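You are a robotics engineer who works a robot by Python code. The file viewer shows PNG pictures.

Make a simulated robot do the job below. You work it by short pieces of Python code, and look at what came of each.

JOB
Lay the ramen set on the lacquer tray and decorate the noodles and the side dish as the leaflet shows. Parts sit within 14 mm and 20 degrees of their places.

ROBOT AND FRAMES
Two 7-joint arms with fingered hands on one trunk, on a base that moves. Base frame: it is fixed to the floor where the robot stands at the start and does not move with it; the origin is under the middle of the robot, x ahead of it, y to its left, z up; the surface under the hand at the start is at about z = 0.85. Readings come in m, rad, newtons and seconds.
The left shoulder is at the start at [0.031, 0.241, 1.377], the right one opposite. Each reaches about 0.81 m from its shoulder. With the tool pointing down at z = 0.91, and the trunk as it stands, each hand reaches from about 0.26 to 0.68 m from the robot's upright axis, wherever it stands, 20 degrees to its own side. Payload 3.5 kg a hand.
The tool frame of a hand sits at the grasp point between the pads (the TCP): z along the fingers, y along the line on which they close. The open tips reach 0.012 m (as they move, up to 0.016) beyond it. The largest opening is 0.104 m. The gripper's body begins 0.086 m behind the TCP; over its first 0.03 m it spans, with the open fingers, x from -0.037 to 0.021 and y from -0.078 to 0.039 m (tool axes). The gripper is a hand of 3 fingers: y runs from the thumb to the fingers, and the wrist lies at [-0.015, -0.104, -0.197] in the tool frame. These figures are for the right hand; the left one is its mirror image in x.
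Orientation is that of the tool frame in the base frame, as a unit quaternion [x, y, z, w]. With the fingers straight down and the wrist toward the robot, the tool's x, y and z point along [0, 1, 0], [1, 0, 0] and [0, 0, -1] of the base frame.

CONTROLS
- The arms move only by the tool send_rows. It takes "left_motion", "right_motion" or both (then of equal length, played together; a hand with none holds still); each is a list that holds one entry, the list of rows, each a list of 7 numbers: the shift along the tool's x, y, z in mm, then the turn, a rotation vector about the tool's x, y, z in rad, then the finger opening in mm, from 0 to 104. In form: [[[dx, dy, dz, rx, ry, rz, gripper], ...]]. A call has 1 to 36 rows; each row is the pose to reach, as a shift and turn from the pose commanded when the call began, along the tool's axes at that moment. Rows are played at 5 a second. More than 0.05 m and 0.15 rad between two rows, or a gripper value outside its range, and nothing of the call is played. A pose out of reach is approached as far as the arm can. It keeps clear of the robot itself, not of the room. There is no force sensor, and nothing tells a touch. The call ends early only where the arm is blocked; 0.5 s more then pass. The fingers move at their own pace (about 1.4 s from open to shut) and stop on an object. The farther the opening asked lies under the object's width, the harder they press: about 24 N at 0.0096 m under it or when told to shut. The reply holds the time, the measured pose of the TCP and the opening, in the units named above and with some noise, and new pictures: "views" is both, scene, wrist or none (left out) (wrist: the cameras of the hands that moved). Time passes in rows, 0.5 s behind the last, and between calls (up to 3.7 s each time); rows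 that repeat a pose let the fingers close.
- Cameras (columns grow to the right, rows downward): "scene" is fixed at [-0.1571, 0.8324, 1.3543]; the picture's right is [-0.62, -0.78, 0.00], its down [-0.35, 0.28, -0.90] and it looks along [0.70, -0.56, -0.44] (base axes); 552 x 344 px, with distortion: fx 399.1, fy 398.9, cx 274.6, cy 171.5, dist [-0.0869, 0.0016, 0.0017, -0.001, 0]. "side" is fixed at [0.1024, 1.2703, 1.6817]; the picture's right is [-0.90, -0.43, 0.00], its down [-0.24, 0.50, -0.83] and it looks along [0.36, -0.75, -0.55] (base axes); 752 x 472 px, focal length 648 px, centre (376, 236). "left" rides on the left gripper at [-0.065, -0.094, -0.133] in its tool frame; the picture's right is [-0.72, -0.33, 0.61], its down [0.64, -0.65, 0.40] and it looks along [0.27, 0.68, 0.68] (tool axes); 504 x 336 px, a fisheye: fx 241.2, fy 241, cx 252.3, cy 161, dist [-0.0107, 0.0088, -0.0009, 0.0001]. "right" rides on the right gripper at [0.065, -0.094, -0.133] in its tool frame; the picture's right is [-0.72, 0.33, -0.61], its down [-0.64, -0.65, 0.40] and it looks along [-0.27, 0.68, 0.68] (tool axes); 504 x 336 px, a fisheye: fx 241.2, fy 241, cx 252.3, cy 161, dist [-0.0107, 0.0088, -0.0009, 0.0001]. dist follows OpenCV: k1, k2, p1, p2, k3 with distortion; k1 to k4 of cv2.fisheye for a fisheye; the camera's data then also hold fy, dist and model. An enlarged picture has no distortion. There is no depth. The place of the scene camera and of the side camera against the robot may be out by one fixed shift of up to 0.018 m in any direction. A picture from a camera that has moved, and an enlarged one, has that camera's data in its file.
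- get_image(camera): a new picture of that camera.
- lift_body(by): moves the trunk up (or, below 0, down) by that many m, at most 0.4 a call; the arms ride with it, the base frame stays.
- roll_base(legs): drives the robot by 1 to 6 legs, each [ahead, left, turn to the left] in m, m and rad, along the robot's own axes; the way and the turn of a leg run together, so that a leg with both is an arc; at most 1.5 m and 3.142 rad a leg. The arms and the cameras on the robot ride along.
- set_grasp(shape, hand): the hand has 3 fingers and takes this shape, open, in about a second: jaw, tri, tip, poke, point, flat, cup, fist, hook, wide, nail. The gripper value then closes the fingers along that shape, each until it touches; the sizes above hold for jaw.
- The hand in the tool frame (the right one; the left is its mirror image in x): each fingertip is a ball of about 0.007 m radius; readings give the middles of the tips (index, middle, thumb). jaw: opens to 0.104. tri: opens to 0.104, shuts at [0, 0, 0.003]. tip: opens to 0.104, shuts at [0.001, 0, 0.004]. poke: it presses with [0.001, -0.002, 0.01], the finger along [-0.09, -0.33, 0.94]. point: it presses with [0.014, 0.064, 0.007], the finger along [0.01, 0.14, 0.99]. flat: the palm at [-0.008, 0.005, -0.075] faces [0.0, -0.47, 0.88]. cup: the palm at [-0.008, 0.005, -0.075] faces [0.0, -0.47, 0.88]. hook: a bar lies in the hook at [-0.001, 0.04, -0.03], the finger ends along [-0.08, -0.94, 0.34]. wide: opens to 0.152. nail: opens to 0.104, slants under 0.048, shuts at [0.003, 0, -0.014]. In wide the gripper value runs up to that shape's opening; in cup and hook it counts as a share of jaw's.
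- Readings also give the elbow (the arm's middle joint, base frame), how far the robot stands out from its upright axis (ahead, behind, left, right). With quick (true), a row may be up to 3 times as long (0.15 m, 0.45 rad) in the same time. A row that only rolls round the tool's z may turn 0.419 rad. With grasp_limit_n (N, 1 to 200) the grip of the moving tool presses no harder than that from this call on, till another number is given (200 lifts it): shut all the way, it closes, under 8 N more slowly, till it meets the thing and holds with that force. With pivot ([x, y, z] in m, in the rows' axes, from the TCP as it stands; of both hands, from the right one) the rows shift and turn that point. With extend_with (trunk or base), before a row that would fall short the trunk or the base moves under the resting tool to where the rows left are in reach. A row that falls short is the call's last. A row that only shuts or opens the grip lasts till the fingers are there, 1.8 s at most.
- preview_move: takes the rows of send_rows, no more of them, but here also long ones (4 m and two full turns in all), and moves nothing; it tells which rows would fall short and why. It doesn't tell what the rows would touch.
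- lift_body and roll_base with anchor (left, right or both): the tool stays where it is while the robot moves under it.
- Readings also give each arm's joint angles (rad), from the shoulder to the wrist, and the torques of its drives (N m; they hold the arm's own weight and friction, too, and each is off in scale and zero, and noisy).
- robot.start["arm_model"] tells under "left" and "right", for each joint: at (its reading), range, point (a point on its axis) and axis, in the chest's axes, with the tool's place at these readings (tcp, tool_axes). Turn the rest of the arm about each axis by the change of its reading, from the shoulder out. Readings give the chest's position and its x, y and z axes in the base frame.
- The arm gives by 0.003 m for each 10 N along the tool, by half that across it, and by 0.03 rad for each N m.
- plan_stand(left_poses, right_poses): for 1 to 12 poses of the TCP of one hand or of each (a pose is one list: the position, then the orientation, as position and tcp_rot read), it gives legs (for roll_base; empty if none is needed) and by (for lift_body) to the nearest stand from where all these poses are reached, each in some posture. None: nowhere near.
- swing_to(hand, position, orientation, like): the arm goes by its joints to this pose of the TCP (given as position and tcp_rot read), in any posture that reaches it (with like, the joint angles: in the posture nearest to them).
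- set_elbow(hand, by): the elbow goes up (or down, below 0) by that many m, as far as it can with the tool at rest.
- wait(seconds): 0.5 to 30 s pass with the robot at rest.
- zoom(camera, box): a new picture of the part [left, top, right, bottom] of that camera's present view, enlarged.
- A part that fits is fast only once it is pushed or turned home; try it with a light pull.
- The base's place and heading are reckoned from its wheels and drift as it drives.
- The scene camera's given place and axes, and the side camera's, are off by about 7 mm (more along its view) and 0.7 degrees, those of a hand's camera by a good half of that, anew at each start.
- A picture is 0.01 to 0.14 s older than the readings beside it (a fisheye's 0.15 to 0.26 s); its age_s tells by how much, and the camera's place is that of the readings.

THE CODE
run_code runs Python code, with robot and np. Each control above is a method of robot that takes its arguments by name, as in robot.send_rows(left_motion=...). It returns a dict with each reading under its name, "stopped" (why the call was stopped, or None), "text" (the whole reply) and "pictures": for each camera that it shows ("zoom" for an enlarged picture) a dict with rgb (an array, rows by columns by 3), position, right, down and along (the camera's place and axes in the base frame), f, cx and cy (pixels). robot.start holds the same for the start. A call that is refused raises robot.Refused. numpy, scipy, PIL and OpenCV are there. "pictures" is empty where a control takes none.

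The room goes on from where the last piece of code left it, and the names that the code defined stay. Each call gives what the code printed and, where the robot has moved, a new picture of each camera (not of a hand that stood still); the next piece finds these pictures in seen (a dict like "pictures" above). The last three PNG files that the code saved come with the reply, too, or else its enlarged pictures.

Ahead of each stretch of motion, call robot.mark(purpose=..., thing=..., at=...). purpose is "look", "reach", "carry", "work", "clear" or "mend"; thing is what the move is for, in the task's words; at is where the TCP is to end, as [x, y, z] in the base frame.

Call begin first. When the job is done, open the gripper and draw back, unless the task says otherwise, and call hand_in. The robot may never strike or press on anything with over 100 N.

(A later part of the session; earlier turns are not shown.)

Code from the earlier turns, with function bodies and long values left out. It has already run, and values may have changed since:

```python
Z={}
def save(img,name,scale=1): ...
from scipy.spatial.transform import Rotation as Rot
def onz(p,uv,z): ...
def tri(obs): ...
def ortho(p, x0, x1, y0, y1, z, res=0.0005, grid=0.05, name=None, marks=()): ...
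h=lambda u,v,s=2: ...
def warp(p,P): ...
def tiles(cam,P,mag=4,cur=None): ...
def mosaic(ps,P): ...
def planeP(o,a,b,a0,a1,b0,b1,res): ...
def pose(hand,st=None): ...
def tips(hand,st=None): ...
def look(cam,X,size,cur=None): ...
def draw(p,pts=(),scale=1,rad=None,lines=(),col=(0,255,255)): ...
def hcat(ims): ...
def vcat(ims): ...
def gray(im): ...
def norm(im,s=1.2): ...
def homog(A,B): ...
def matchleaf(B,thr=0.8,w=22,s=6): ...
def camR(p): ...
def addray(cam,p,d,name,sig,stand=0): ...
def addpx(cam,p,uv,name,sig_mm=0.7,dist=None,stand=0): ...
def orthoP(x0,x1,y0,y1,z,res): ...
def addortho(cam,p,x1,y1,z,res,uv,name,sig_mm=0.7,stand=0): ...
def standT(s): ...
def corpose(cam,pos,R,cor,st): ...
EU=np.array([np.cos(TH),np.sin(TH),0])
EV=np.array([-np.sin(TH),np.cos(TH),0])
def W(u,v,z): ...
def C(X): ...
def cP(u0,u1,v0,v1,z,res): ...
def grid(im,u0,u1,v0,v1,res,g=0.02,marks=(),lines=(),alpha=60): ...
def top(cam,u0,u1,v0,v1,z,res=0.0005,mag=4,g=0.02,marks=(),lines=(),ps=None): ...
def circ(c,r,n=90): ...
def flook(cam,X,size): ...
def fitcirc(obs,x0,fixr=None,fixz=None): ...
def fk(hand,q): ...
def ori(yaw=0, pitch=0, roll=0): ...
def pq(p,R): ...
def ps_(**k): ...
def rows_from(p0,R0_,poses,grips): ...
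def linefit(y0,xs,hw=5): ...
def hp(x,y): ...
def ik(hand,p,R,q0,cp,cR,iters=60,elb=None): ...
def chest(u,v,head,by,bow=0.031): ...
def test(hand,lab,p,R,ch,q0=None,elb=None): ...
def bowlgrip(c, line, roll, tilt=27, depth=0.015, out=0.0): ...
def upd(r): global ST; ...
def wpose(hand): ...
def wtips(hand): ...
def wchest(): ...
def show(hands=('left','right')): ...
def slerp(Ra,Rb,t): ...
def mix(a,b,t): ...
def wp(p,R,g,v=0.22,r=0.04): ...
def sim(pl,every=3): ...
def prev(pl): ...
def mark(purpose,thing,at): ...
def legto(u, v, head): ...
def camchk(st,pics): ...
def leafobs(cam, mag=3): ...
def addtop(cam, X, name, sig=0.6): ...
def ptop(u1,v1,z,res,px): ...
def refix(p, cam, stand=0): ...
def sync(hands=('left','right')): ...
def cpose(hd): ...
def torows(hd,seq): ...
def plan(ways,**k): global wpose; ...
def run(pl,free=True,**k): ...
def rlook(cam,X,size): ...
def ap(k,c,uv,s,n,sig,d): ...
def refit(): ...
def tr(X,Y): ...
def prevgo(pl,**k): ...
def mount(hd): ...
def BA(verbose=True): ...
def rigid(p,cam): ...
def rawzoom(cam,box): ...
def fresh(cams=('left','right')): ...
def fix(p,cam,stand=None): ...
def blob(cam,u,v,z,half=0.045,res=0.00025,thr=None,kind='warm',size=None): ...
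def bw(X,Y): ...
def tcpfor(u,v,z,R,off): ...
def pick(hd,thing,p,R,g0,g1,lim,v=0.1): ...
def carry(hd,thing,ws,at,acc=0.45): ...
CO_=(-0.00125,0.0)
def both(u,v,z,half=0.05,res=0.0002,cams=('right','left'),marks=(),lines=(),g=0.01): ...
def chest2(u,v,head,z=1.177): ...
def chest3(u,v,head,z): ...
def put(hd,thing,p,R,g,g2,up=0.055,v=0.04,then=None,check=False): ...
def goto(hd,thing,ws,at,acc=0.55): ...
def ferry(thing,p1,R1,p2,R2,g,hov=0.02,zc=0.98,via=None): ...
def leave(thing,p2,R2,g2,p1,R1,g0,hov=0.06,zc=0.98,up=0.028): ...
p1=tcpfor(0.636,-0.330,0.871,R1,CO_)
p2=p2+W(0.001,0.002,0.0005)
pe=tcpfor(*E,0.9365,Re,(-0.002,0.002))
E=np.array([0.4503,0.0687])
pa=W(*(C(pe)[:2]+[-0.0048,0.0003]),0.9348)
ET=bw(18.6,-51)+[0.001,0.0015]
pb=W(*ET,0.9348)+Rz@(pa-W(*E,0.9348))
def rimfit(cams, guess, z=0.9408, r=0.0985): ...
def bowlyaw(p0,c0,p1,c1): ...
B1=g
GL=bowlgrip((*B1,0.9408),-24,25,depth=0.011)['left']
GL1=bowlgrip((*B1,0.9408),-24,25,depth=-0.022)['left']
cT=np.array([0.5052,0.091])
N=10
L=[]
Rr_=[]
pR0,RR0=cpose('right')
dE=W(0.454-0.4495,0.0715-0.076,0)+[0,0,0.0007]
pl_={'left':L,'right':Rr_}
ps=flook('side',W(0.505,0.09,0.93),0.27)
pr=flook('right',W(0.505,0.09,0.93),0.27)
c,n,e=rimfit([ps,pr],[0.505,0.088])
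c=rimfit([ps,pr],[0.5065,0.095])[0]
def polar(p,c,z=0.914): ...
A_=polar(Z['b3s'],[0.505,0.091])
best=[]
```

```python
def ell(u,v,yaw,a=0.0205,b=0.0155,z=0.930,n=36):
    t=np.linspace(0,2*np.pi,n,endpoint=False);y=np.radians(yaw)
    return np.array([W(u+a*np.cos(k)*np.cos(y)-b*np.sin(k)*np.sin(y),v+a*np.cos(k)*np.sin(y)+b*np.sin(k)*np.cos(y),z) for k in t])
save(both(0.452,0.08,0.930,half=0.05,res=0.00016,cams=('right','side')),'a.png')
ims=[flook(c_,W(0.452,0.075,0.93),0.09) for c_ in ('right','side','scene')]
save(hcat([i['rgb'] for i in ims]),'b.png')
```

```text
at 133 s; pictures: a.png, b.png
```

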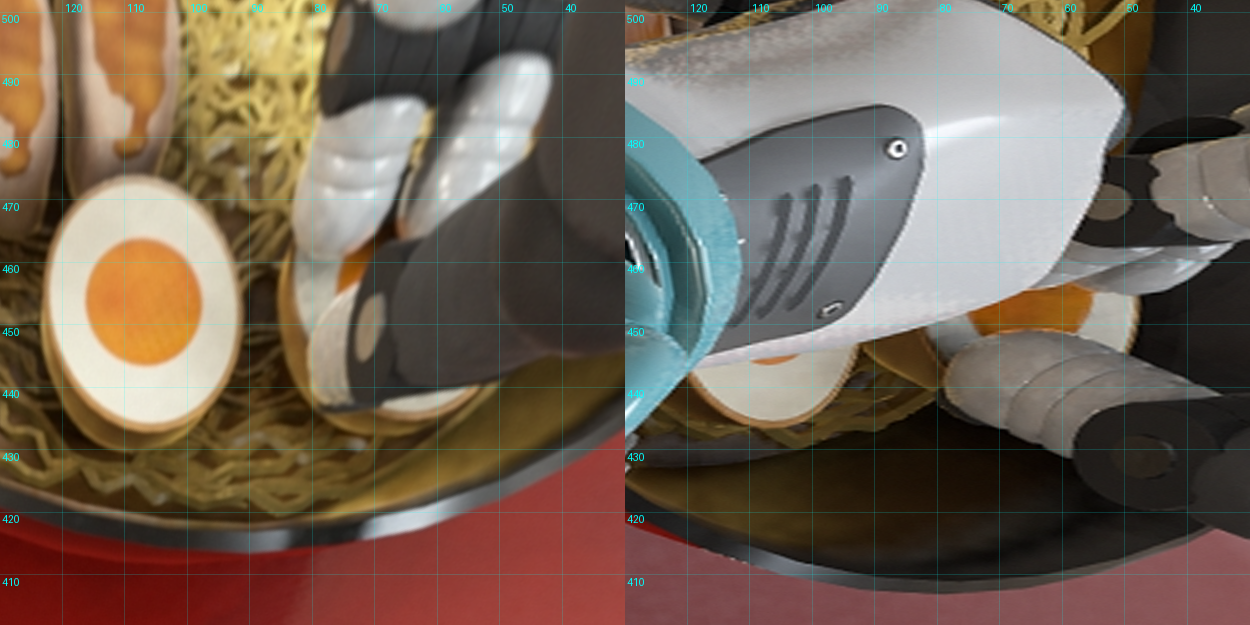

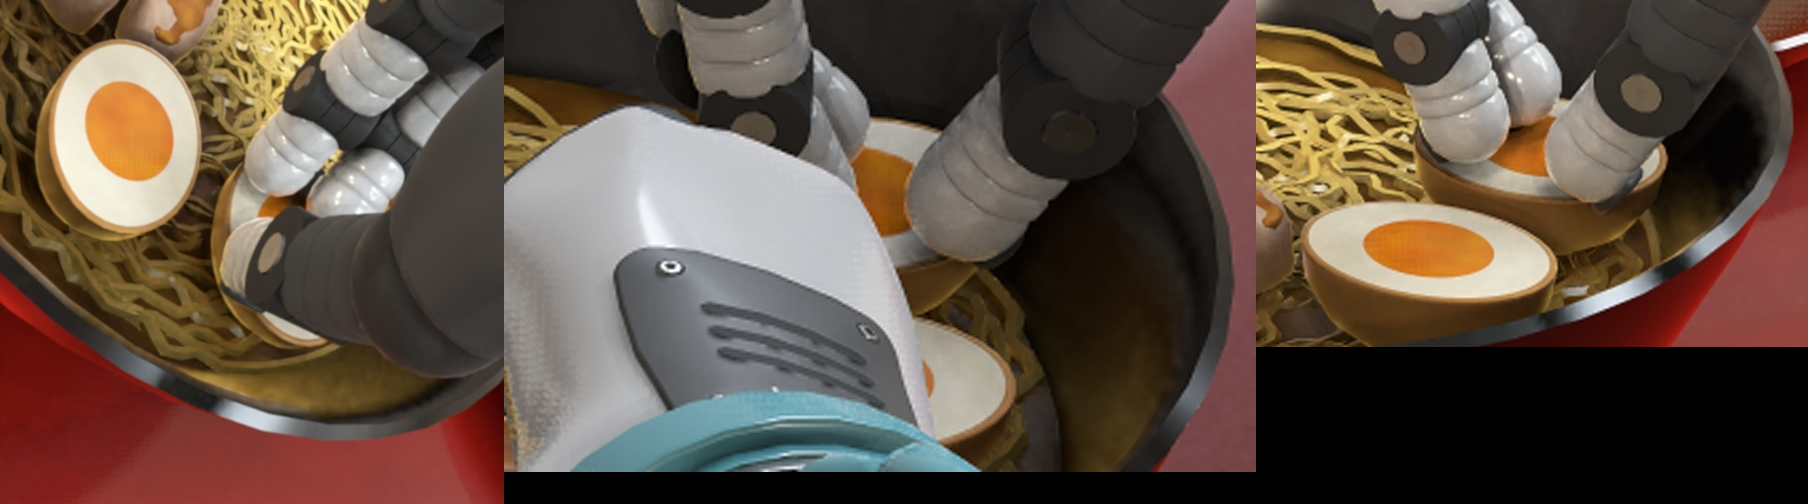

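```python
o=[]
for c_ in ('right','side','scene'):
    p=flook(c_,W(0.453,0.075,0.93),0.11)
    o.append(grid(warp(p,cP(0.425,0.485,0.04,0.13,0.930,0.00015))[0],0.425,0.485,0.04,0.13,0.00015,0.01,(),(),alpha=45))
save(vcat(o),'a.png')
```

```text
at 133 s; pictures: a.png
```

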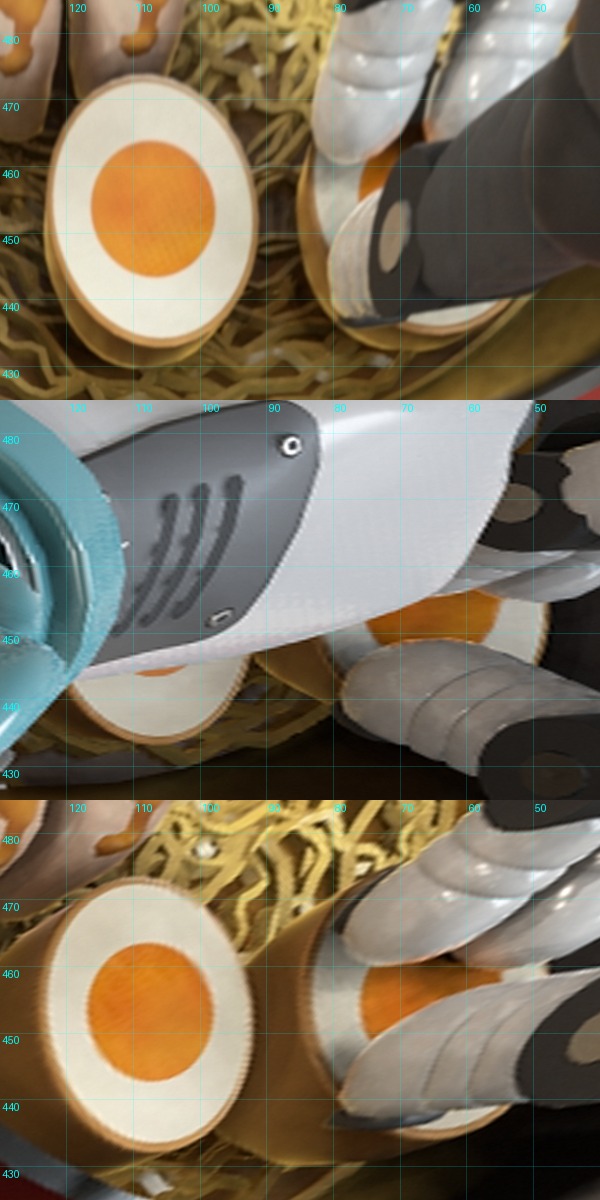

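```python
print(list(Z.keys()))
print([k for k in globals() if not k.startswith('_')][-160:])
```

```text
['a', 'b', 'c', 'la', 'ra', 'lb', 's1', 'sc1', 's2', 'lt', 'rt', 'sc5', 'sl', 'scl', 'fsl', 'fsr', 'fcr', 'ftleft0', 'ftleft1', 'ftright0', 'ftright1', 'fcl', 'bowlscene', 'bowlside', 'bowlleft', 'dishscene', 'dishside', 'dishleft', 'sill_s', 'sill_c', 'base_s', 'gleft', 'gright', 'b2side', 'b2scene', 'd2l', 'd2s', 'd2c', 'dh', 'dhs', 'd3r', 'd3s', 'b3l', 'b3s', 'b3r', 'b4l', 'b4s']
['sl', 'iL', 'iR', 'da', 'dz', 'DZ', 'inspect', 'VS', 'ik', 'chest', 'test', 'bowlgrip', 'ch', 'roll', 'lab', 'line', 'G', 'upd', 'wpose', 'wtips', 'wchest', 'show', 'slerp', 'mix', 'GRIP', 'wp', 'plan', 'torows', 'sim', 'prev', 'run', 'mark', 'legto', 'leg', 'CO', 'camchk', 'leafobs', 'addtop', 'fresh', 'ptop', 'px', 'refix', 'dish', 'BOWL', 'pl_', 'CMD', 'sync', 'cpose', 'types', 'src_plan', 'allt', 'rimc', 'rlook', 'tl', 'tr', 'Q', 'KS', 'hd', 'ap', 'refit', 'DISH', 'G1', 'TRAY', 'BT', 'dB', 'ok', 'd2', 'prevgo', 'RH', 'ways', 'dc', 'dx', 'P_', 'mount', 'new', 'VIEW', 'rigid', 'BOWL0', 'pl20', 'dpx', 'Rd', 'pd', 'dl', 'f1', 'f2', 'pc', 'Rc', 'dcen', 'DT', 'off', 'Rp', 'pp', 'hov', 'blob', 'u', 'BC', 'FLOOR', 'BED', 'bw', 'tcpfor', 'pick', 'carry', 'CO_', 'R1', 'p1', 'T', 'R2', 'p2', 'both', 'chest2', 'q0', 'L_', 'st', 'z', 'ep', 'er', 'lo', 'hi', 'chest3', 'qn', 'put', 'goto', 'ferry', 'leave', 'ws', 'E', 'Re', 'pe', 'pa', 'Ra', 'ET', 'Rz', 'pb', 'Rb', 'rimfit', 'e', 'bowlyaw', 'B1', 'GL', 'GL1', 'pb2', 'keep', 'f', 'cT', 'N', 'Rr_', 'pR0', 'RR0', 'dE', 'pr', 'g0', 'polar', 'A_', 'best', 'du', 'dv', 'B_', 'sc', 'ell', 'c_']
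at 133 s; pictures: none, as the robot has not moved
```

```python
print(C(pe),C(pa),C(pb),C(p1),C(p2),E,ET)
for k in ['fsr','fcr','ftright0','ftright1','rt','b4l','b4s','d3r']:
    print(k,Z[k]['rgb'].shape,np.round(C(Z[k]['position']),3))
o=[grid(warp(Z[k],cP(0.38,0.74,-0.47,-0.23,0.868,0.0005))[0],0.38,0.74,-0.47,-0.23,0.0005,0.02,(),(),alpha=30) for k in ['ftright0','ftright1','fsr']]
save(hcat(o),'a.png')
```

```text
[0.44693338 0.06778806 0.9365    ] [0.44213338 0.06808806 0.9348    ] [0.44803338 0.07820515 0.9348    ] [ 0.63571881 -0.32878204  0.871     ] [0.45642753 0.07557462 0.929     ] [0.4503 0.0687] [0.455  0.0739]
fsr (472, 752, 3) [0.451 1.192 1.682]
fcr (347, 552, 3) [0.08  0.843 1.354]
ftright0 (504, 504, 3) [ 0.313 -0.214  1.256]
ftright1 (504, 504, 3) [ 0.313 -0.214  1.256]
rt (504, 504, 3) [ 0.313 -0.214  1.256]
b4l (504, 504, 3) [0.361 0.371 1.134]
b4s (472, 752, 3) [0.45  1.189 1.69 ]
d3r (504, 504, 3) [ 0.443 -0.279  1.068]
at 133 s; pictures: a.png
```

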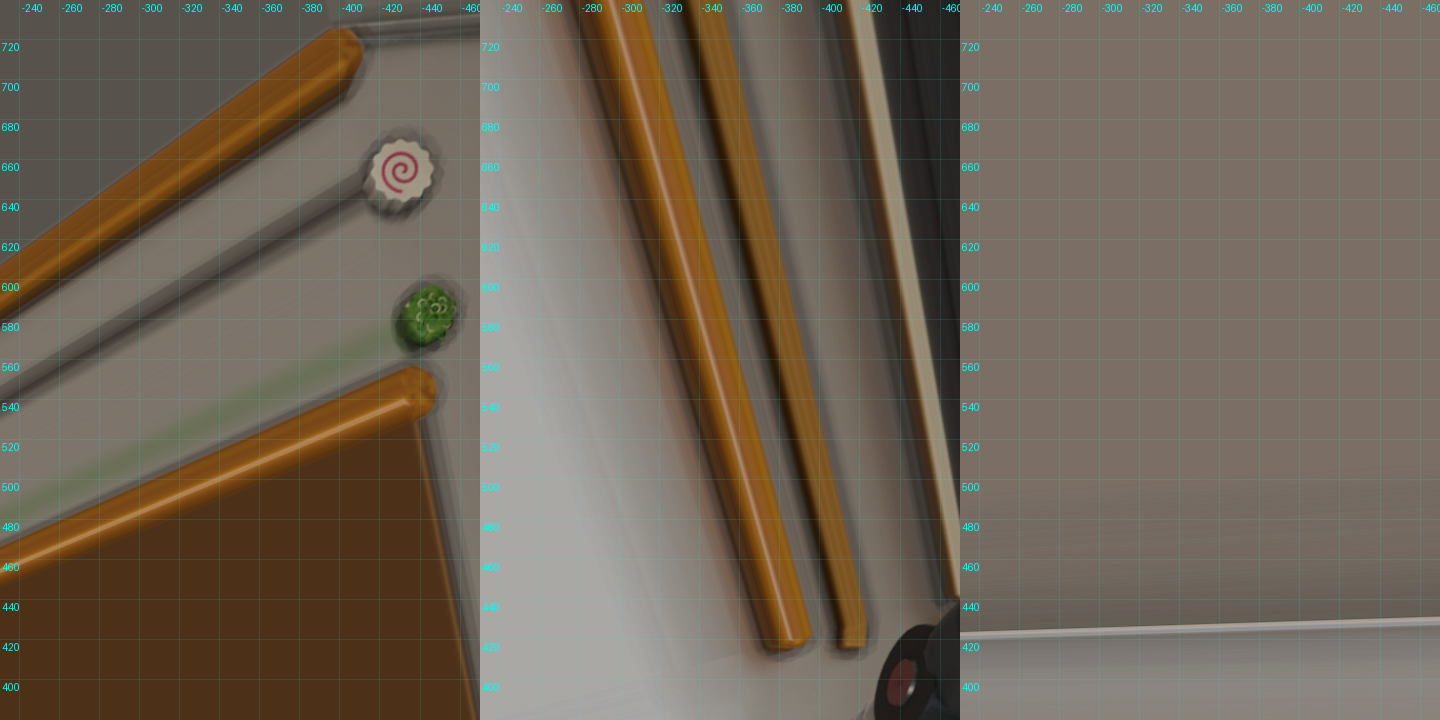

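```python
o=[grid(warp(Z[k],cP(0.38,0.74,-0.47,-0.23,0.870,0.0004))[0],0.38,0.74,-0.47,-0.23,0.0004,0.02,(),(),alpha=30) for k in ['rt','ra']]
save(hcat(o),'a.png')
```

```text
at 133 s; pictures: a.png
```

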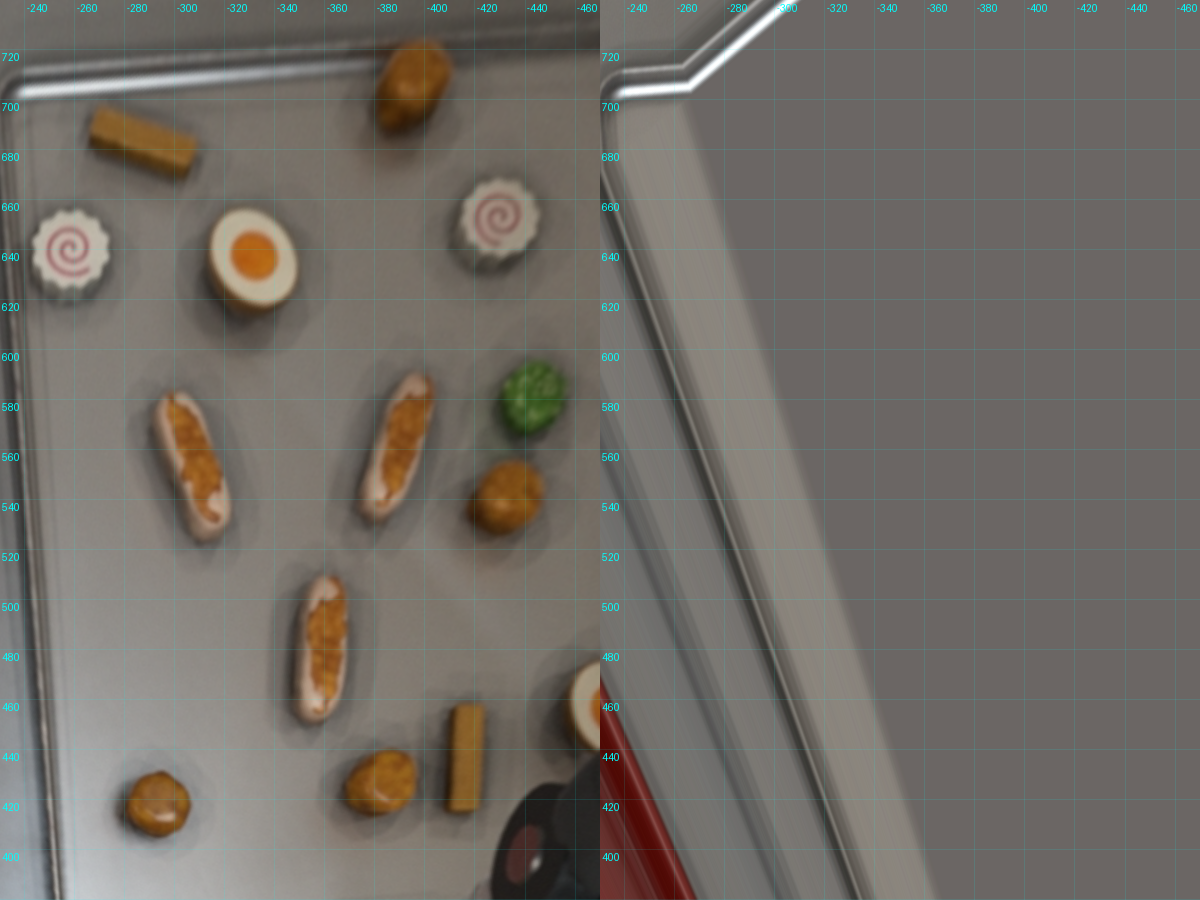

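```python
cN=np.array([0.5065,0.095]);yN=6.5
pL0,RL0=cpose('left');pR0,RR0=cpose('right')
L=[];Rr_=[]
ups=[0.005,0.014,0.022,0.026,0.027,0.027,0.027]
ss=[0,0,0.12,0.4,0.72,0.93,1.0]
for up,s in zip(ups,ss):
    Rz_=Rot.from_euler('z',np.radians(-yN*s)).as_matrix();c=cN+(cT-cN)*s
    L.append((W(c[0],c[1],0)+Rz_@(pL0-W(cN[0],cN[1],0)),Rz_@RL0,0.0));Rr_.append((pR0+[0,0,up]+W(0,-0.004,0)*up/0.027,RR0,6.0))
pl_={'left':L,'right':Rr_}
if prev(pl_):
    mark('mend','bowl',L[-1][0]);r=run(pl_,free=False)
show();fresh()
ps=flook('side',W(0.505,0.09,0.93),0.27);pr=flook('right',W(0.505,0.09,0.93),0.27)
c=rimfit([ps,pr],[0.5052,0.091]);print(c,rimfit([ps],[0.5052,0.091]));c=c[0]
def byaw(ps,c):
    best=[]
    for du in np.arange(-2,2.1,1):
      for dv in np.arange(-2,2.1,1):
        B_=polar(ps,c+np.array([du,dv])*1e-3);m=np.zeros(720);m[:60]=1;m[-150:]=1
        sc=[(np.roll(A_,k,0)*B_*m[:,None]).sum() for k in range(-50,51)];k=int(np.argmax(sc));best.append((round(max(sc)/1e6,1),du,dv,(k-50)*0.5))
    return np.array(sorted(best)[::-1][:3]).tolist()
print(byaw(ps,c))
o=[]
for c_ in ('right','scene'):
    p=flook(c_,W(0.453,0.085,0.93),0.11)
    o.append(grid(warp(p,cP(0.425,0.485,0.04,0.13,0.930,0.00012))[0],0.425,0.485,0.04,0.13,0.00012,0.01,(),(),alpha=45))
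save(vcat(o),'a.png')
```

```text
7 rows: every row is in reach
left 7 rows; off mm [ 1.   2.6 -1.2] deg [-0.1 -0.1 -0.2] w 0.0002 elb [0.223 0.504 1.042]
right 7 rows; off mm [-0.  -0.1 -0.3] deg [ 0.1 -0.3  0.1] w 0.0065 elb [ 0.418 -0.199  1.184]
t 134.3 stopped None base [-0.0338, 0.0876, 0.556] chest [0.044 0.111 1.179] bow 8.6
  left [0.5148 0.181  0.9298] yaw -96.4 z [ 0.372 -0.459 -0.807] jaw w 0.0002 elbow [0.223 0.504 1.042] q [ 1.19  0.4  -1.16  1.39  2.02 -0.83 -1.49]
    tips [[-6.6, 4.2, 3.6], [9.9, 5.2, 2.3], [0.3, -8.9, 2.7]] tq [12.68, -3.45, 4.52, 3.8, 0.66, 0.34, 0.07]
  right [0.4525 0.0696 0.9664] yaw -3.1 z [ 0.12  -0.011 -0.993] jaw w 0.0065 elbow [ 0.418 -0.199  1.184] q [ 1.77  0.64 -1.73  2.39  0.82 -1.82  2.02]
    tips [[5.5, 10.0, 4.2], [-10.5, 9.7, 3.6], [0.0, -10.7, 2.2]] tq [10.55, -0.69, 4.53, -0.38, -0.61, -0.1, 0.21]
(array([0.50866837, 0.0931242 ]), 62, np.float64(1.08)) (array([0.50867714, 0.09305108]), 40, np.float64(0.3))
[[39.0, -1.0, 0.0, 3.0], [34.8, 0.0, 1.0, 1.5], [33.9, 0.0, 0.0, 2.5]]
at 134 s; pictures: scene, right, left, side, a.png
```

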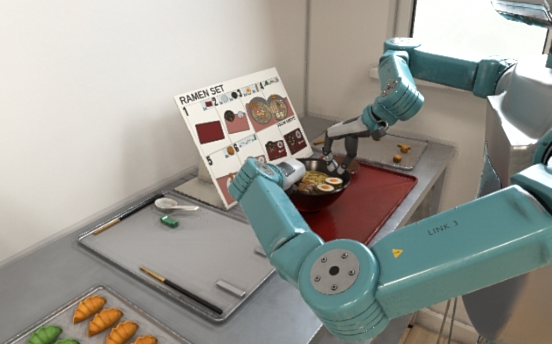

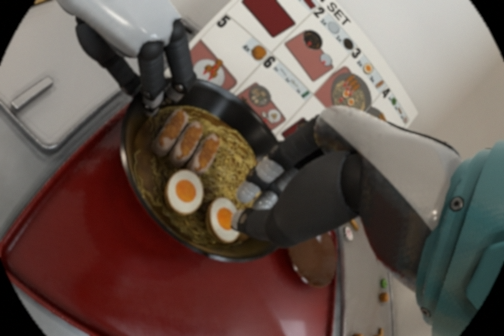

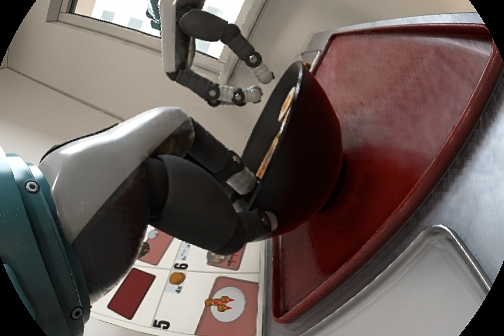

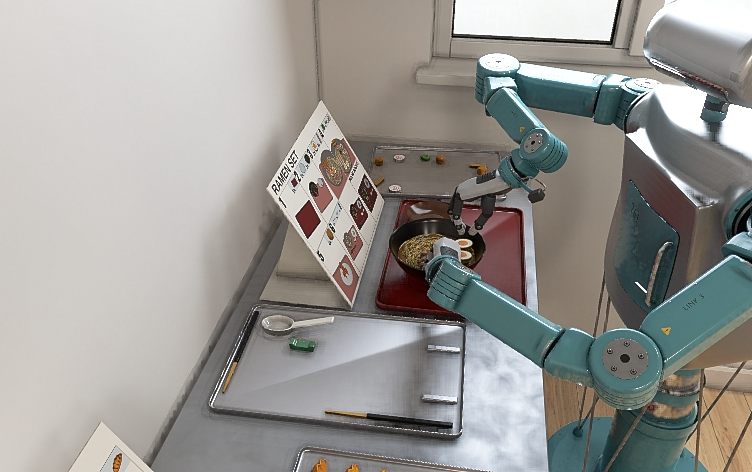

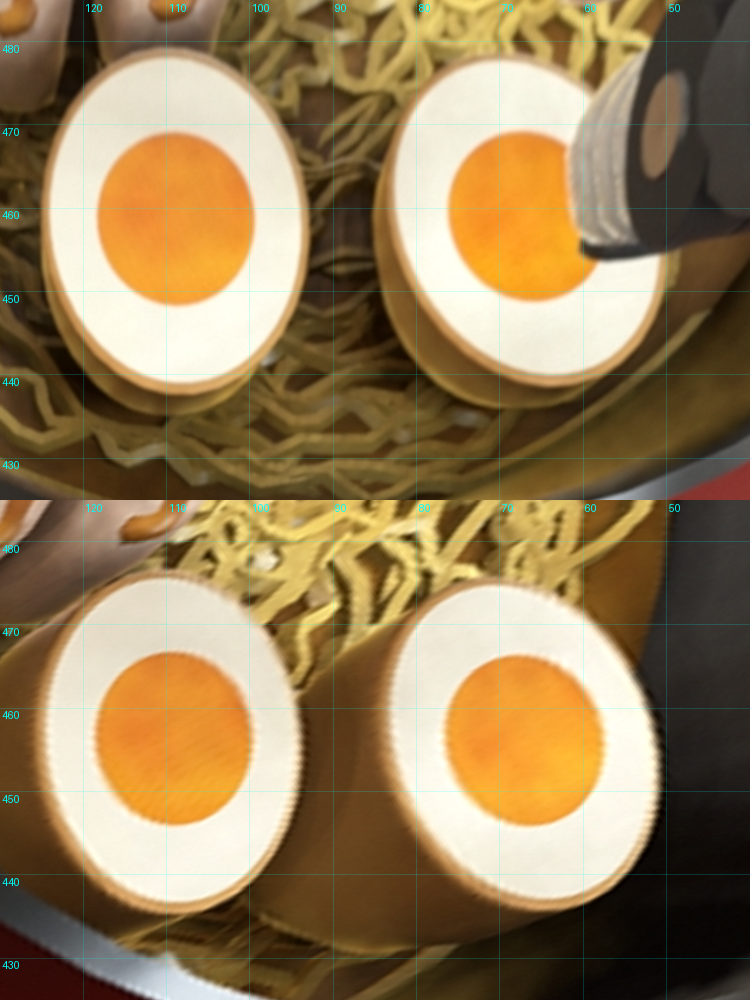

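```python
pL0,RL0=cpose('left');pR0,RR0=cpose('right')
outL=W(0,0,0)-W(0,0,0)+(GL1[0]-GL[0]);outL=Rot.from_euler('z',np.radians(17.5)).apply(outL)
Reg=ori(-30,0);peg=W(0.4565,0.067,0.965)
Rs=ori(-50,0);psc=W(0.584,-0.443,0.925)
ways={'left':[wp(pL0+outL*0.02,RL0,19,v=0.05,r=0.0),wp(pL0+outL*1.0,RL0,22,v=0.09,r=0.015),wp(W(0.50,0.17,0.99),slerp(RL0,Reg,0.3),32,v=0.2,r=0.04),wp(W(0.46,0.085,0.985),slerp(RL0,Reg,0.95),42,v=0.2,r=0.02),wp(peg,Reg,42,v=0.15)],
      'right':[wp(pR0+[0,0,0.002],RR0,8),wp(W(0.456,0.05,0.99),RR0,14),wp(W(0.50,-0.15,0.99),slerp(RR0,Rs,0.4),30),wp(W(0.575,-0.415,0.955),slerp(RR0,Rs,0.95),38),wp(psc,Rs,38)]}
pl_=plan(ways)
# open the rim pinch first
pl_['left']=[(pL0,RL0,12.0),(pL0,RL0,19.0)]+[(a,b,max(g,19.0)) for a,b,g in pl_['left']];pl_['right']=[(pR0,RR0,6.0),(pR0,RR0,6.0)]+pl_['right']
prev(pl_);sim(pl_,2)
for a,b in zip(pl_['left'],pl_['right']):print(np.round(C(a[0]),3),round(a[2]),np.round(C(b[0]),3),round(b[2]))
```

```text
19 rows: every row is in reach
left 1 [0.514 0.178 0.931] g19 err 0.000 0.00 q [ 1.19  0.39 -1.17  1.4   2.01 -0.82 -1.48] elb [0.22 0.5  1.04] wr [0.46 0.36 1.05]
left 3 [0.515 0.191 0.956] g22 err 0.000 0.00 q [ 1.24  0.43 -1.15  1.43  2.02 -0.85 -1.43] elb [0.22 0.51 1.05] wr [0.47 0.37 1.07]
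left 5 [0.51  0.185 0.971] g25 err 0.000 0.00 q [ 1.31  0.47 -1.23  1.54  1.92 -0.74 -1.16] elb [0.22 0.52 1.07] wr [0.45 0.36 1.1 ]
left 7 [0.504 0.177 0.981] g29 err 0.000 0.00 q [ 1.41  0.49 -1.34  1.64  1.76 -0.64 -0.81] elb [0.23 0.53 1.1 ] wr [0.43 0.34 1.12]
left 9 [0.497 0.164 0.989] g33 err 0.000 0.00 q [ 1.53  0.48 -1.46  1.73  1.51 -0.59 -0.36] elb [0.24 0.53 1.13] wr [0.42 0.31 1.13]
left 11 [0.487 0.142 0.988] g35 err 0.000 0.00 q [ 1.61  0.4  -1.52  1.8   1.18 -0.68  0.2 ] elb [0.25 0.51 1.14] wr [0.4  0.27 1.15]
left 13 [0.476 0.119 0.987] g38 err 0.000 0.00 q [ 1.63  0.29 -1.52  1.81  1.03 -0.89  0.55] elb [0.27 0.48 1.15] wr [0.38 0.23 1.16]
left 15 [0.465 0.096 0.986] g41 err 0.000 0.00 q [ 1.66  0.15 -1.51  1.77  1.   -1.1   0.8 ] elb [0.29 0.44 1.16] wr [0.38 0.18 1.17]
left 17 [0.457 0.072 0.971] g42 err 0.000 0.00 q [ 1.65  0.03 -1.53  1.69  0.99 -1.2   0.95] elb [0.3  0.41 1.16] wr [0.37 0.14 1.17]
left 18 [0.456 0.067 0.965] g42 err 0.000 0.00 q [ 1.65  0.01 -1.54  1.67  0.98 -1.21  0.96] elb [0.3  0.4  1.15] wr [0.37 0.13 1.16]
right 1 [0.453 0.07  0.967] g6 err 0.000 0.00 q [ 1.77  0.64 -1.73  2.39  0.82 -1.81  2.02] elb [ 0.42 -0.2   1.19] wr [0.32 0.06 1.15]
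right 3 [0.456 0.051 0.986] g13 err 0.000 0.00 q [ 1.82  0.72 -1.7   2.43  0.87 -1.81  1.97] elb [ 0.41 -0.22  1.2 ] wr [0.33 0.04 1.17]
right 5 [ 0.471 -0.018  0.99 ] g19 err 0.000 0.00 q [ 1.84  0.97 -1.71  2.49  0.88 -1.75  1.9 ] elb [ 0.37 -0.29  1.2 ] wr [ 0.35 -0.01  1.17]
right 7 [ 0.487 -0.092  0.99 ] g25 err 0.000 0.00 q [ 1.86  1.24 -1.72  2.48  0.87 -1.67  1.77] elb [ 0.32 -0.35  1.19] wr [ 0.37 -0.07  1.18]
right 9 [ 0.505 -0.165  0.987] g30 err 0.000 0.00 q [ 1.87  1.45 -1.72  2.4   0.86 -1.58  1.63] elb [ 0.26 -0.39  1.18] wr [ 0.39 -0.13  1.18]
right 11 [ 0.525 -0.238  0.978] g33 err 0.000 0.00 q [ 1.86  1.58 -1.73  2.25  0.86 -1.48  1.51] elb [ 0.23 -0.4   1.18] wr [ 0.42 -0.19  1.17]
right 13 [ 0.545 -0.31   0.969] g35 err 0.000 0.00 q [ 1.85  1.64 -1.74  2.05  0.88 -1.38  1.4 ] elb [ 0.21 -0.41  1.17] wr [ 0.45 -0.26  1.16]
right 15 [ 0.566 -0.382  0.959] g37 err 0.000 0.00 q [ 1.84  1.64 -1.76  1.8   0.92 -1.29  1.31] elb [ 0.21 -0.41  1.17] wr [ 0.48 -0.32  1.16]
right 17 [ 0.581 -0.435  0.933] g38 err 0.000 0.00 q [ 1.8   1.59 -1.8   1.56  0.95 -1.17  1.27] elb [ 0.23 -0.4   1.17] wr [ 0.5  -0.37  1.13]
right 18 [ 0.584 -0.443  0.925] g38 err 0.000 0.00 q [ 1.79  1.57 -1.82  1.51  0.96 -1.13  1.27] elb [ 0.23 -0.4   1.17] wr [ 0.51 -0.37  1.12]
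[0.514 0.178 0.931] 12 [0.453 0.07  0.967] 6
[0.514 0.178 0.931] 19 [0.453 0.07  0.967] 6
[0.514 0.183 0.94 ] 20 [0.454 0.064 0.975] 10
[0.515 0.191 0.956] 22 [0.456 0.051 0.986] 13
[0.513 0.19  0.965] 24 [0.463 0.018 0.99 ] 17
[0.51  0.185 0.971] 25 [ 0.471 -0.018  0.99 ] 19
[0.507 0.181 0.976] 27 [ 0.479 -0.055  0.99 ] 22
[0.504 0.177 0.981] 29 [ 0.487 -0.092  0.99 ] 25
[0.501 0.172 0.987] 31 [ 0.495 -0.129  0.99 ] 28
[0.497 0.164 0.989] 33 [ 0.505 -0.165  0.987] 30
[0.492 0.153 0.989] 34 [ 0.515 -0.202  0.983] 32
[0.487 0.142 0.988] 35 [ 0.525 -0.238  0.978] 33
[0.481 0.13  0.988] 37 [ 0.535 -0.274  0.974] 34
[0.476 0.119 0.987] 38 [ 0.545 -0.31   0.969] 35
[0.47  0.107 0.986] 39 [ 0.555 -0.346  0.964] 36
[0.465 0.096 0.986] 41 [ 0.566 -0.382  0.959] 37
[0.46  0.084 0.982] 42 [ 0.575 -0.415  0.951] 38
[0.457 0.072 0.971] 42 [ 0.581 -0.435  0.933] 38
[0.456 0.067 0.965] 42 [ 0.584 -0.443  0.925] 38
at 134 s; pictures: scene, side
```

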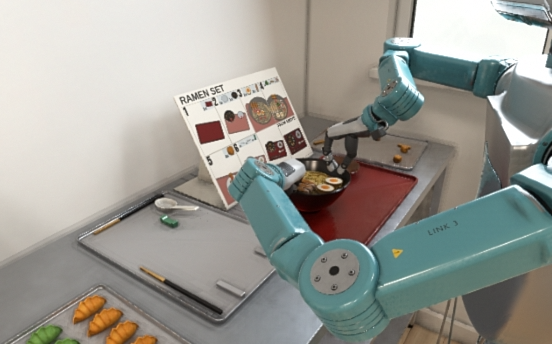

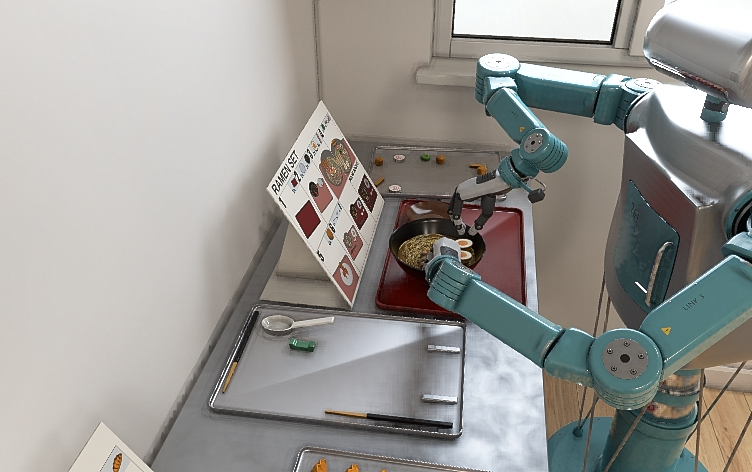

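```python
pl_={h:s[1:] for h,s in pl_.items()}
mark('mend','egg',peg);r=run(pl_);show();fresh()
ps=flook('side',W(0.505,0.09,0.93),0.27);pr=flook('left',W(0.505,0.09,0.93),0.27)
c=rimfit([ps,pr],[0.508,0.093]);print(c,rimfit([ps],[0.508,0.093]));c=c[0];print(byaw(ps,c))
save(both(0.456,0.08,0.931,half=0.045,res=0.00015,cams=('left','side')),'a.png')
save(hcat([both(0.584,-0.443,0.862,half=0.05,res=0.0002,cams=('right',)),flook('right',W(0.584,-0.443,0.862),0.07)['rgb'],flook('side',W(0.584,-0.443,0.862),0.14)['rgb']]),'b.png')
```

```text
left 18 rows; off mm [-1.1  1.7 -1.9] deg [-0.2 -0.1  0.2] w 0.0414 elb [0.296 0.402 1.146]
right 18 rows; off mm [-0.4 -1.7  0.9] deg [-0.2 -0.1 -0.1] w 0.0372 elb [ 0.23  -0.398  1.169]
t 139.3 stopped None base [-0.0337, 0.0876, 0.556] chest [0.046 0.109 1.178] bow 8.7
  left [0.4554 0.0687 0.9631] yaw -30.2 z [ 0.001 -0.004 -1.   ] jaw w 0.0414 elbow [0.296 0.402 1.146] q [ 1.62  0.02 -1.52  1.69  0.96 -1.23  0.94]
    tips [[-6.3, 28.4, 3.7], [11.5, 27.9, 4.1], [0.1, -27.7, 3.3]] tq [12.57, -0.18, 6.52, 1.38, -0.44, 0.47, -0.02]
  right [ 0.5836 -0.4447  0.9259] yaw -49.9 z [ 0.001 -0.004 -1.   ] jaw w 0.0372 elbow [ 0.23  -0.398  1.169] q [ 1.63  1.58 -1.66  1.52  0.96 -1.13  1.27]
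    tips [[6.1, 26.3, 3.9], [-10.9, 26.0, 4.2], [0.5, -27.4, 3.0]] tq [5.43, 1.54, 5.35, -0.43, -0.55, 0.26, 0.2]
(array([0.50865461, 0.09347852]), 79, np.float64(0.53)) (array([0.50867817, 0.09320163]), 41, np.float64(0.43))
[[43.5, -1.0, 0.0, 3.0], [40.7, -1.0, -1.0, 4.0], [36.7, 0.0, 0.0, 2.5]]
at 139 s; pictures: scene, right, left, side, a.png, b.png
```

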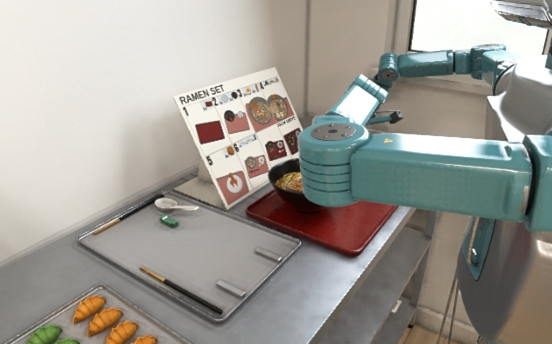

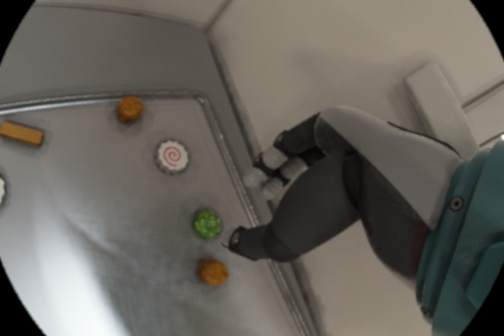

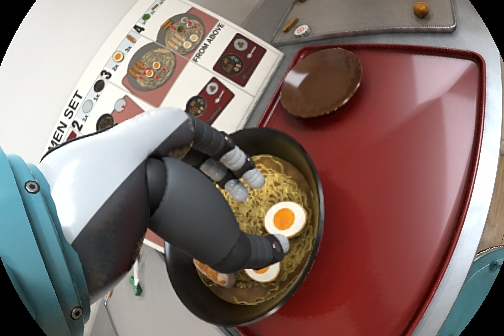

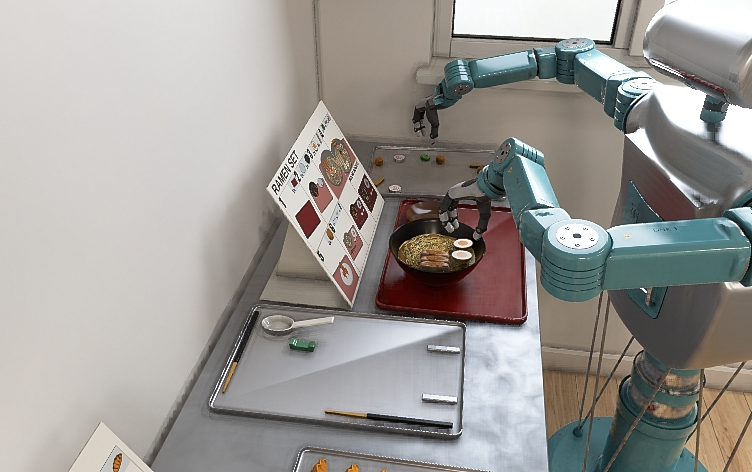

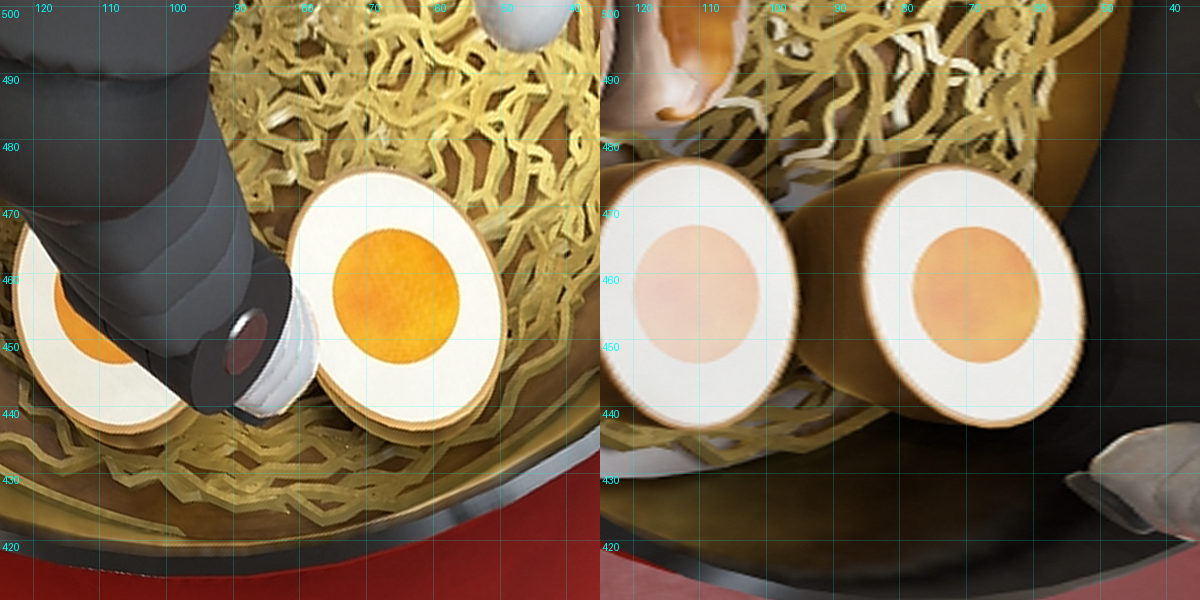

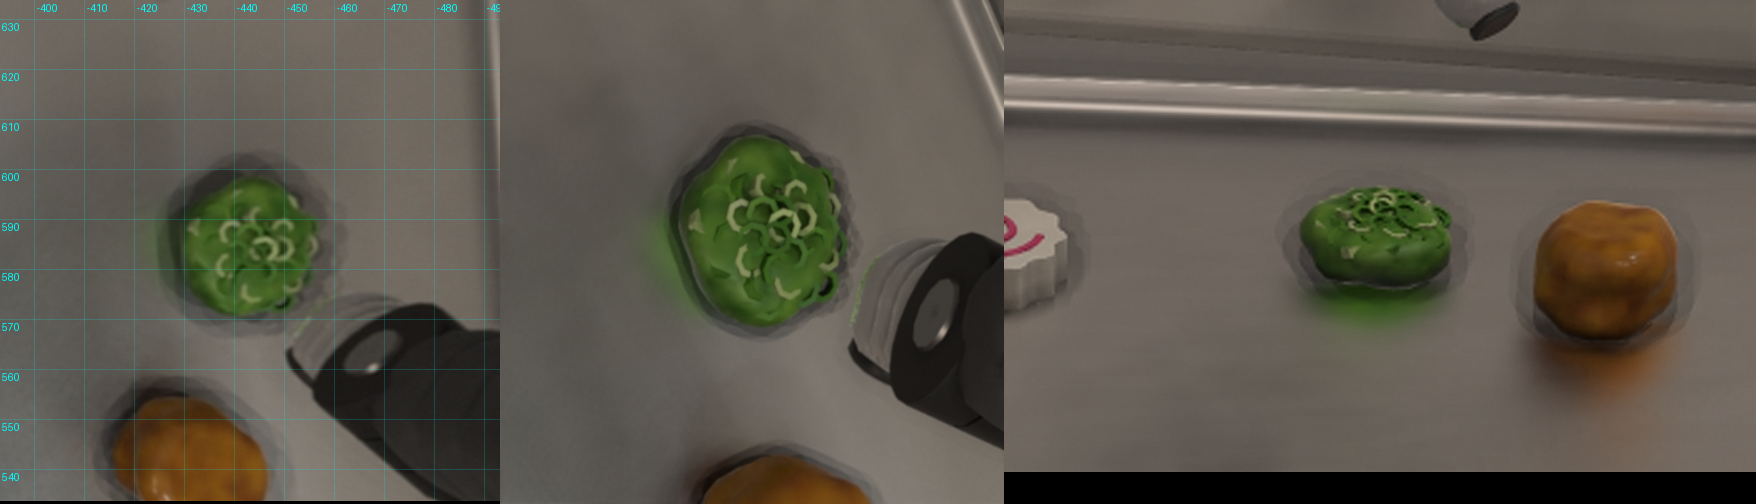

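```python
Ec=(0.4570,0.066);zE=0.9297;off=(0.00125,0)
Ra_=ori(-30,0);pa_=tcpfor(Ec[0],Ec[1],zE,Ra_,off)
pl_=plan({'left':[wp(pa_+[0,0,0.016],Ra_,41,v=0.09,r=0.008),wp(pa_,Ra_,41,v=0.05)]},acc=0.35)
pl_['left']+=[(pa_,Ra_,24.0)]
for s,dz in ((0.12,0.001),(0.45,0.0018),(0.8,0.0015),(1.0,0.0003)):
    R_=ori(-30-22*s,0);pl_['left'].append((tcpfor(Ec[0],Ec[1]+0.0005*s,zE+dz,R_,off),R_,24.0))
pz,Rz2=pl_['left'][-1][:2]
pl_['left']+=[(pz,Rz2,24.0),(pz,Rz2,40.0)]
if prev(pl_):
    mark('mend','egg',pz);r=run(pl_,free=False,grasp_limit_n=3)
show(['left']);fresh()
save(both(0.456,0.08,0.9295,half=0.045,res=0.00015,cams=('left','side')),'a.png')
```

```text
11 rows: every row is in reach
left 11 rows; off mm [3.1 0.2 0.6] deg [-0.1  0.2 -0.3] w 0.0391 elb [0.292 0.413 1.129]
t 143.2 stopped None base [-0.0337, 0.0876, 0.556] chest [0.046 0.109 1.178] bow 8.7
  left [0.4591 0.066  0.9306] yaw -51.7 z [ 0.004  0.001 -1.   ] jaw w 0.0391 elbow [0.292 0.413 1.129] q [ 1.55  0.06 -1.54  1.59  1.14 -1.    0.43]
    tips [[-5.7, 25.8, 4.4], [12.4, 26.8, 4.0], [0.1, -27.7, 3.3]] tq [13.32, -1.29, 6.65, 1.38, -0.15, 0.57, 0.0]
at 143 s; pictures: scene, left, side, a.png
```

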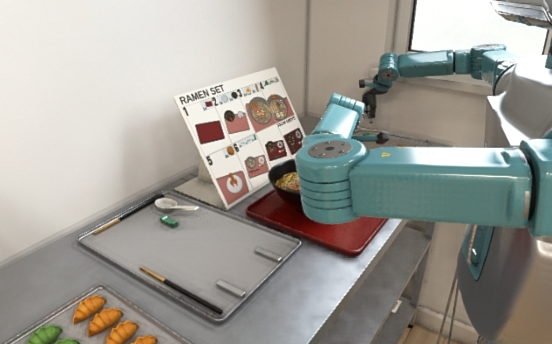

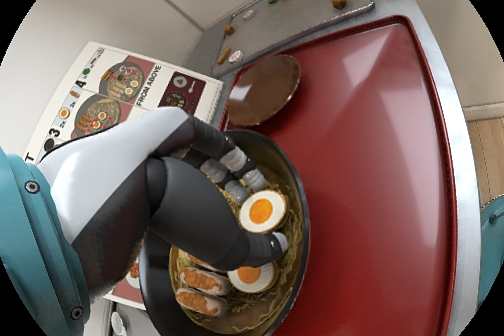

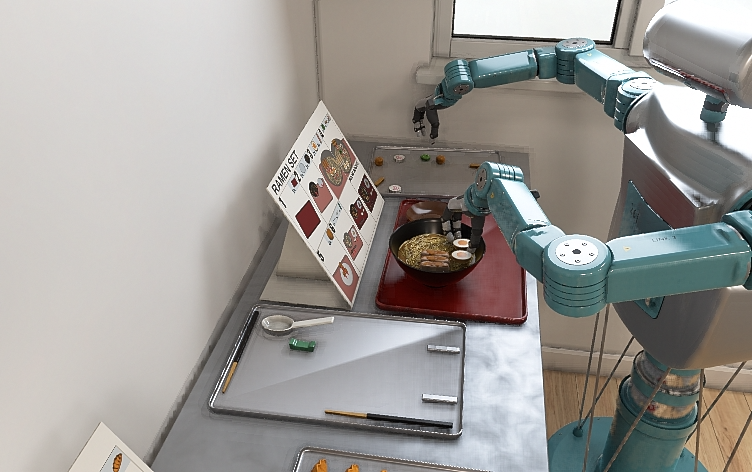

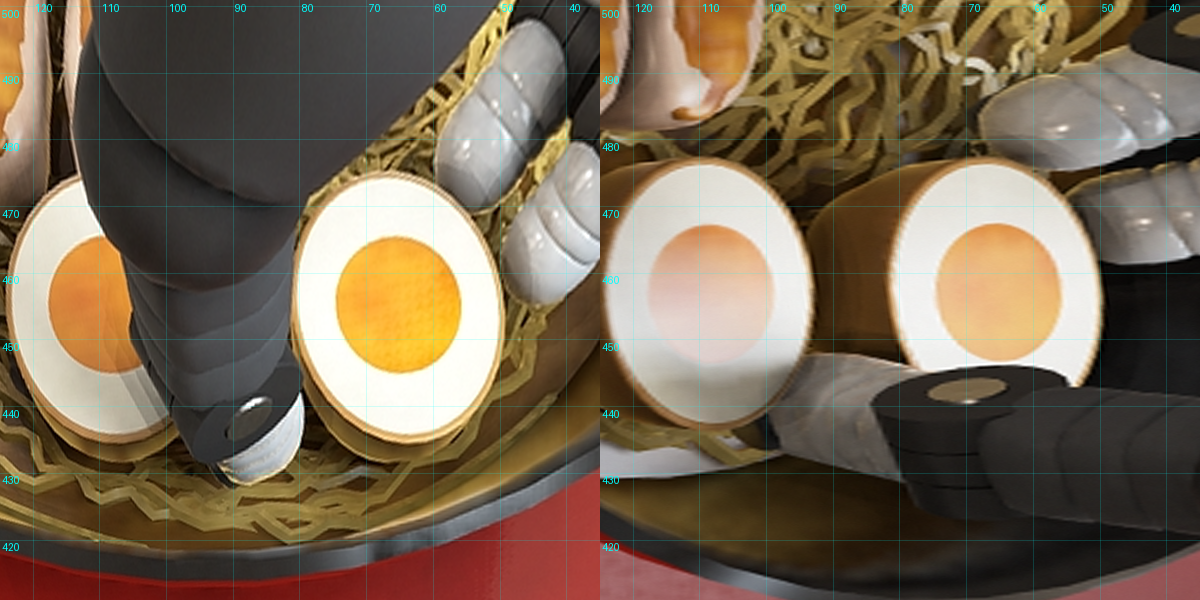

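```python
a=flook('side',W(0.584,-0.443,0.860),0.06);b=flook('right',W(0.584,-0.443,0.860),0.05);c_=flook('scene',W(0.584,-0.443,0.860),0.06)
pts=np.vstack([circ(W(0.5845,-0.4425,0.860),0.0135)[::3],circ(W(0.5845,-0.4425,0.854),0.010)[::6]])
save(hcat([draw(a,pts,1,1),draw(b,pts,1,1)]),'a.png')
print(a['rgb'].shape,a['f'],np.linalg.norm(a['position']-W(0.584,-0.443,0.86)))
```

```text
(472, 752, 3) 10374.5 1.836199929568431
at 143 s; pictures: a.png
```

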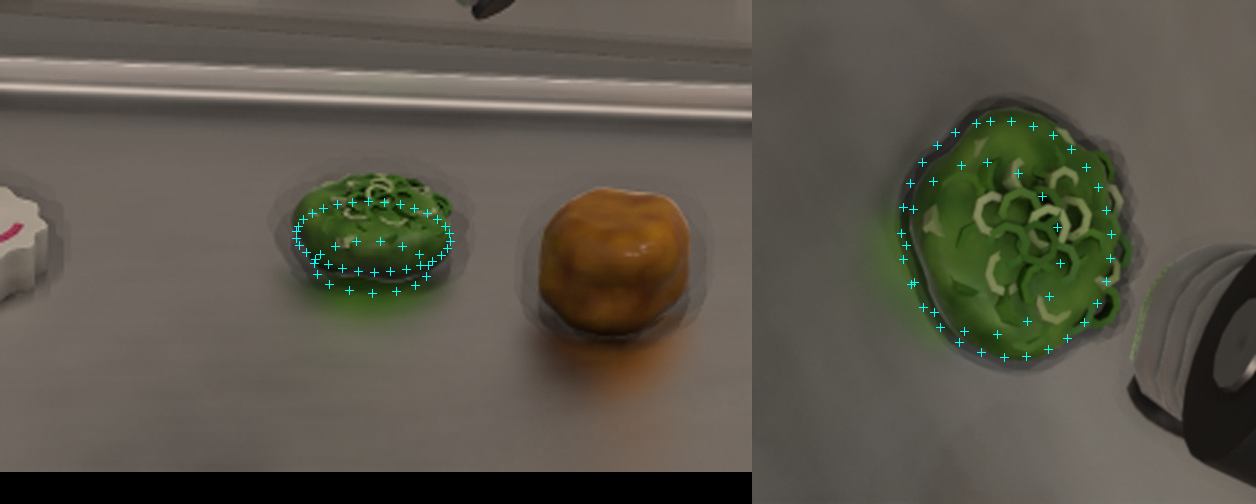

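```python
pL0,RL0=cpose('left');Rpk=ori(-35,0);ppk=W(0.42,0.37,1.0)
pl_=plan({'left':[wp(pL0+[0,0,0.03],RL0,40,v=0.08,r=0.01),wp(W(0.455,0.10,0.995),RL0,40,v=0.2,r=0.03),wp(ppk,Rpk,40)]})
if prev(pl_):
    mark('clear','egg',ppk);r=run(pl_)
fresh()
ps=flook('side',W(0.505,0.09,0.93),0.27);pr=flook('left',W(0.505,0.09,0.93),0.27)
c=rimfit([ps,pr],[0.508,0.093]);print(c,rimfit([ps],[0.508,0.093]));c=c[0];print(byaw(ps,c))
save(both(0.5,0.093,0.9295,half=0.09,res=0.0003,cams=('left','side')),'a.png')
R1=ori(-50,0);p1=tcpfor(0.585,-0.4432,0.8657,R1,CO_)
pick('right','scallion',p1,R1,38,16,4);fresh(['right'])
save(hcat([flook('right',W(0.584,-0.443,0.862),0.07)['rgb'],flook('side',W(0.584,-0.443,0.862),0.07)['rgb']]),'b.png')
```

```text
11 rows: every row is in reach
left 11 rows; off mm [ 3.3 -0.7  0.5] deg [-0.1  0.1  0.1] w 0.0391 elb [0.135 0.621 1.16 ]
(array([0.50843197, 0.09445351]), 87, np.float64(0.64)) (array([0.50865152, 0.09314157]), 45, np.float64(0.2))
[[42.5, 0.0, -1.0, 2.5], [41.7, -1.0, -2.0, 4.0], [41.4, -1.0, -1.0, 3.0]]
right 6 rows; off mm [-0.7  0.5 -1.1] deg [-0.2 -0.1 -0.1] w 0.0288 elb [ 0.246 -0.397  1.164]
   tips [[6.2, 19.2, 2.5], [-11.8, 21.6, 2.9], [0.4, -18.8, 1.2]]
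at 148 s; pictures: scene, right, left, side, a.png, b.png
```

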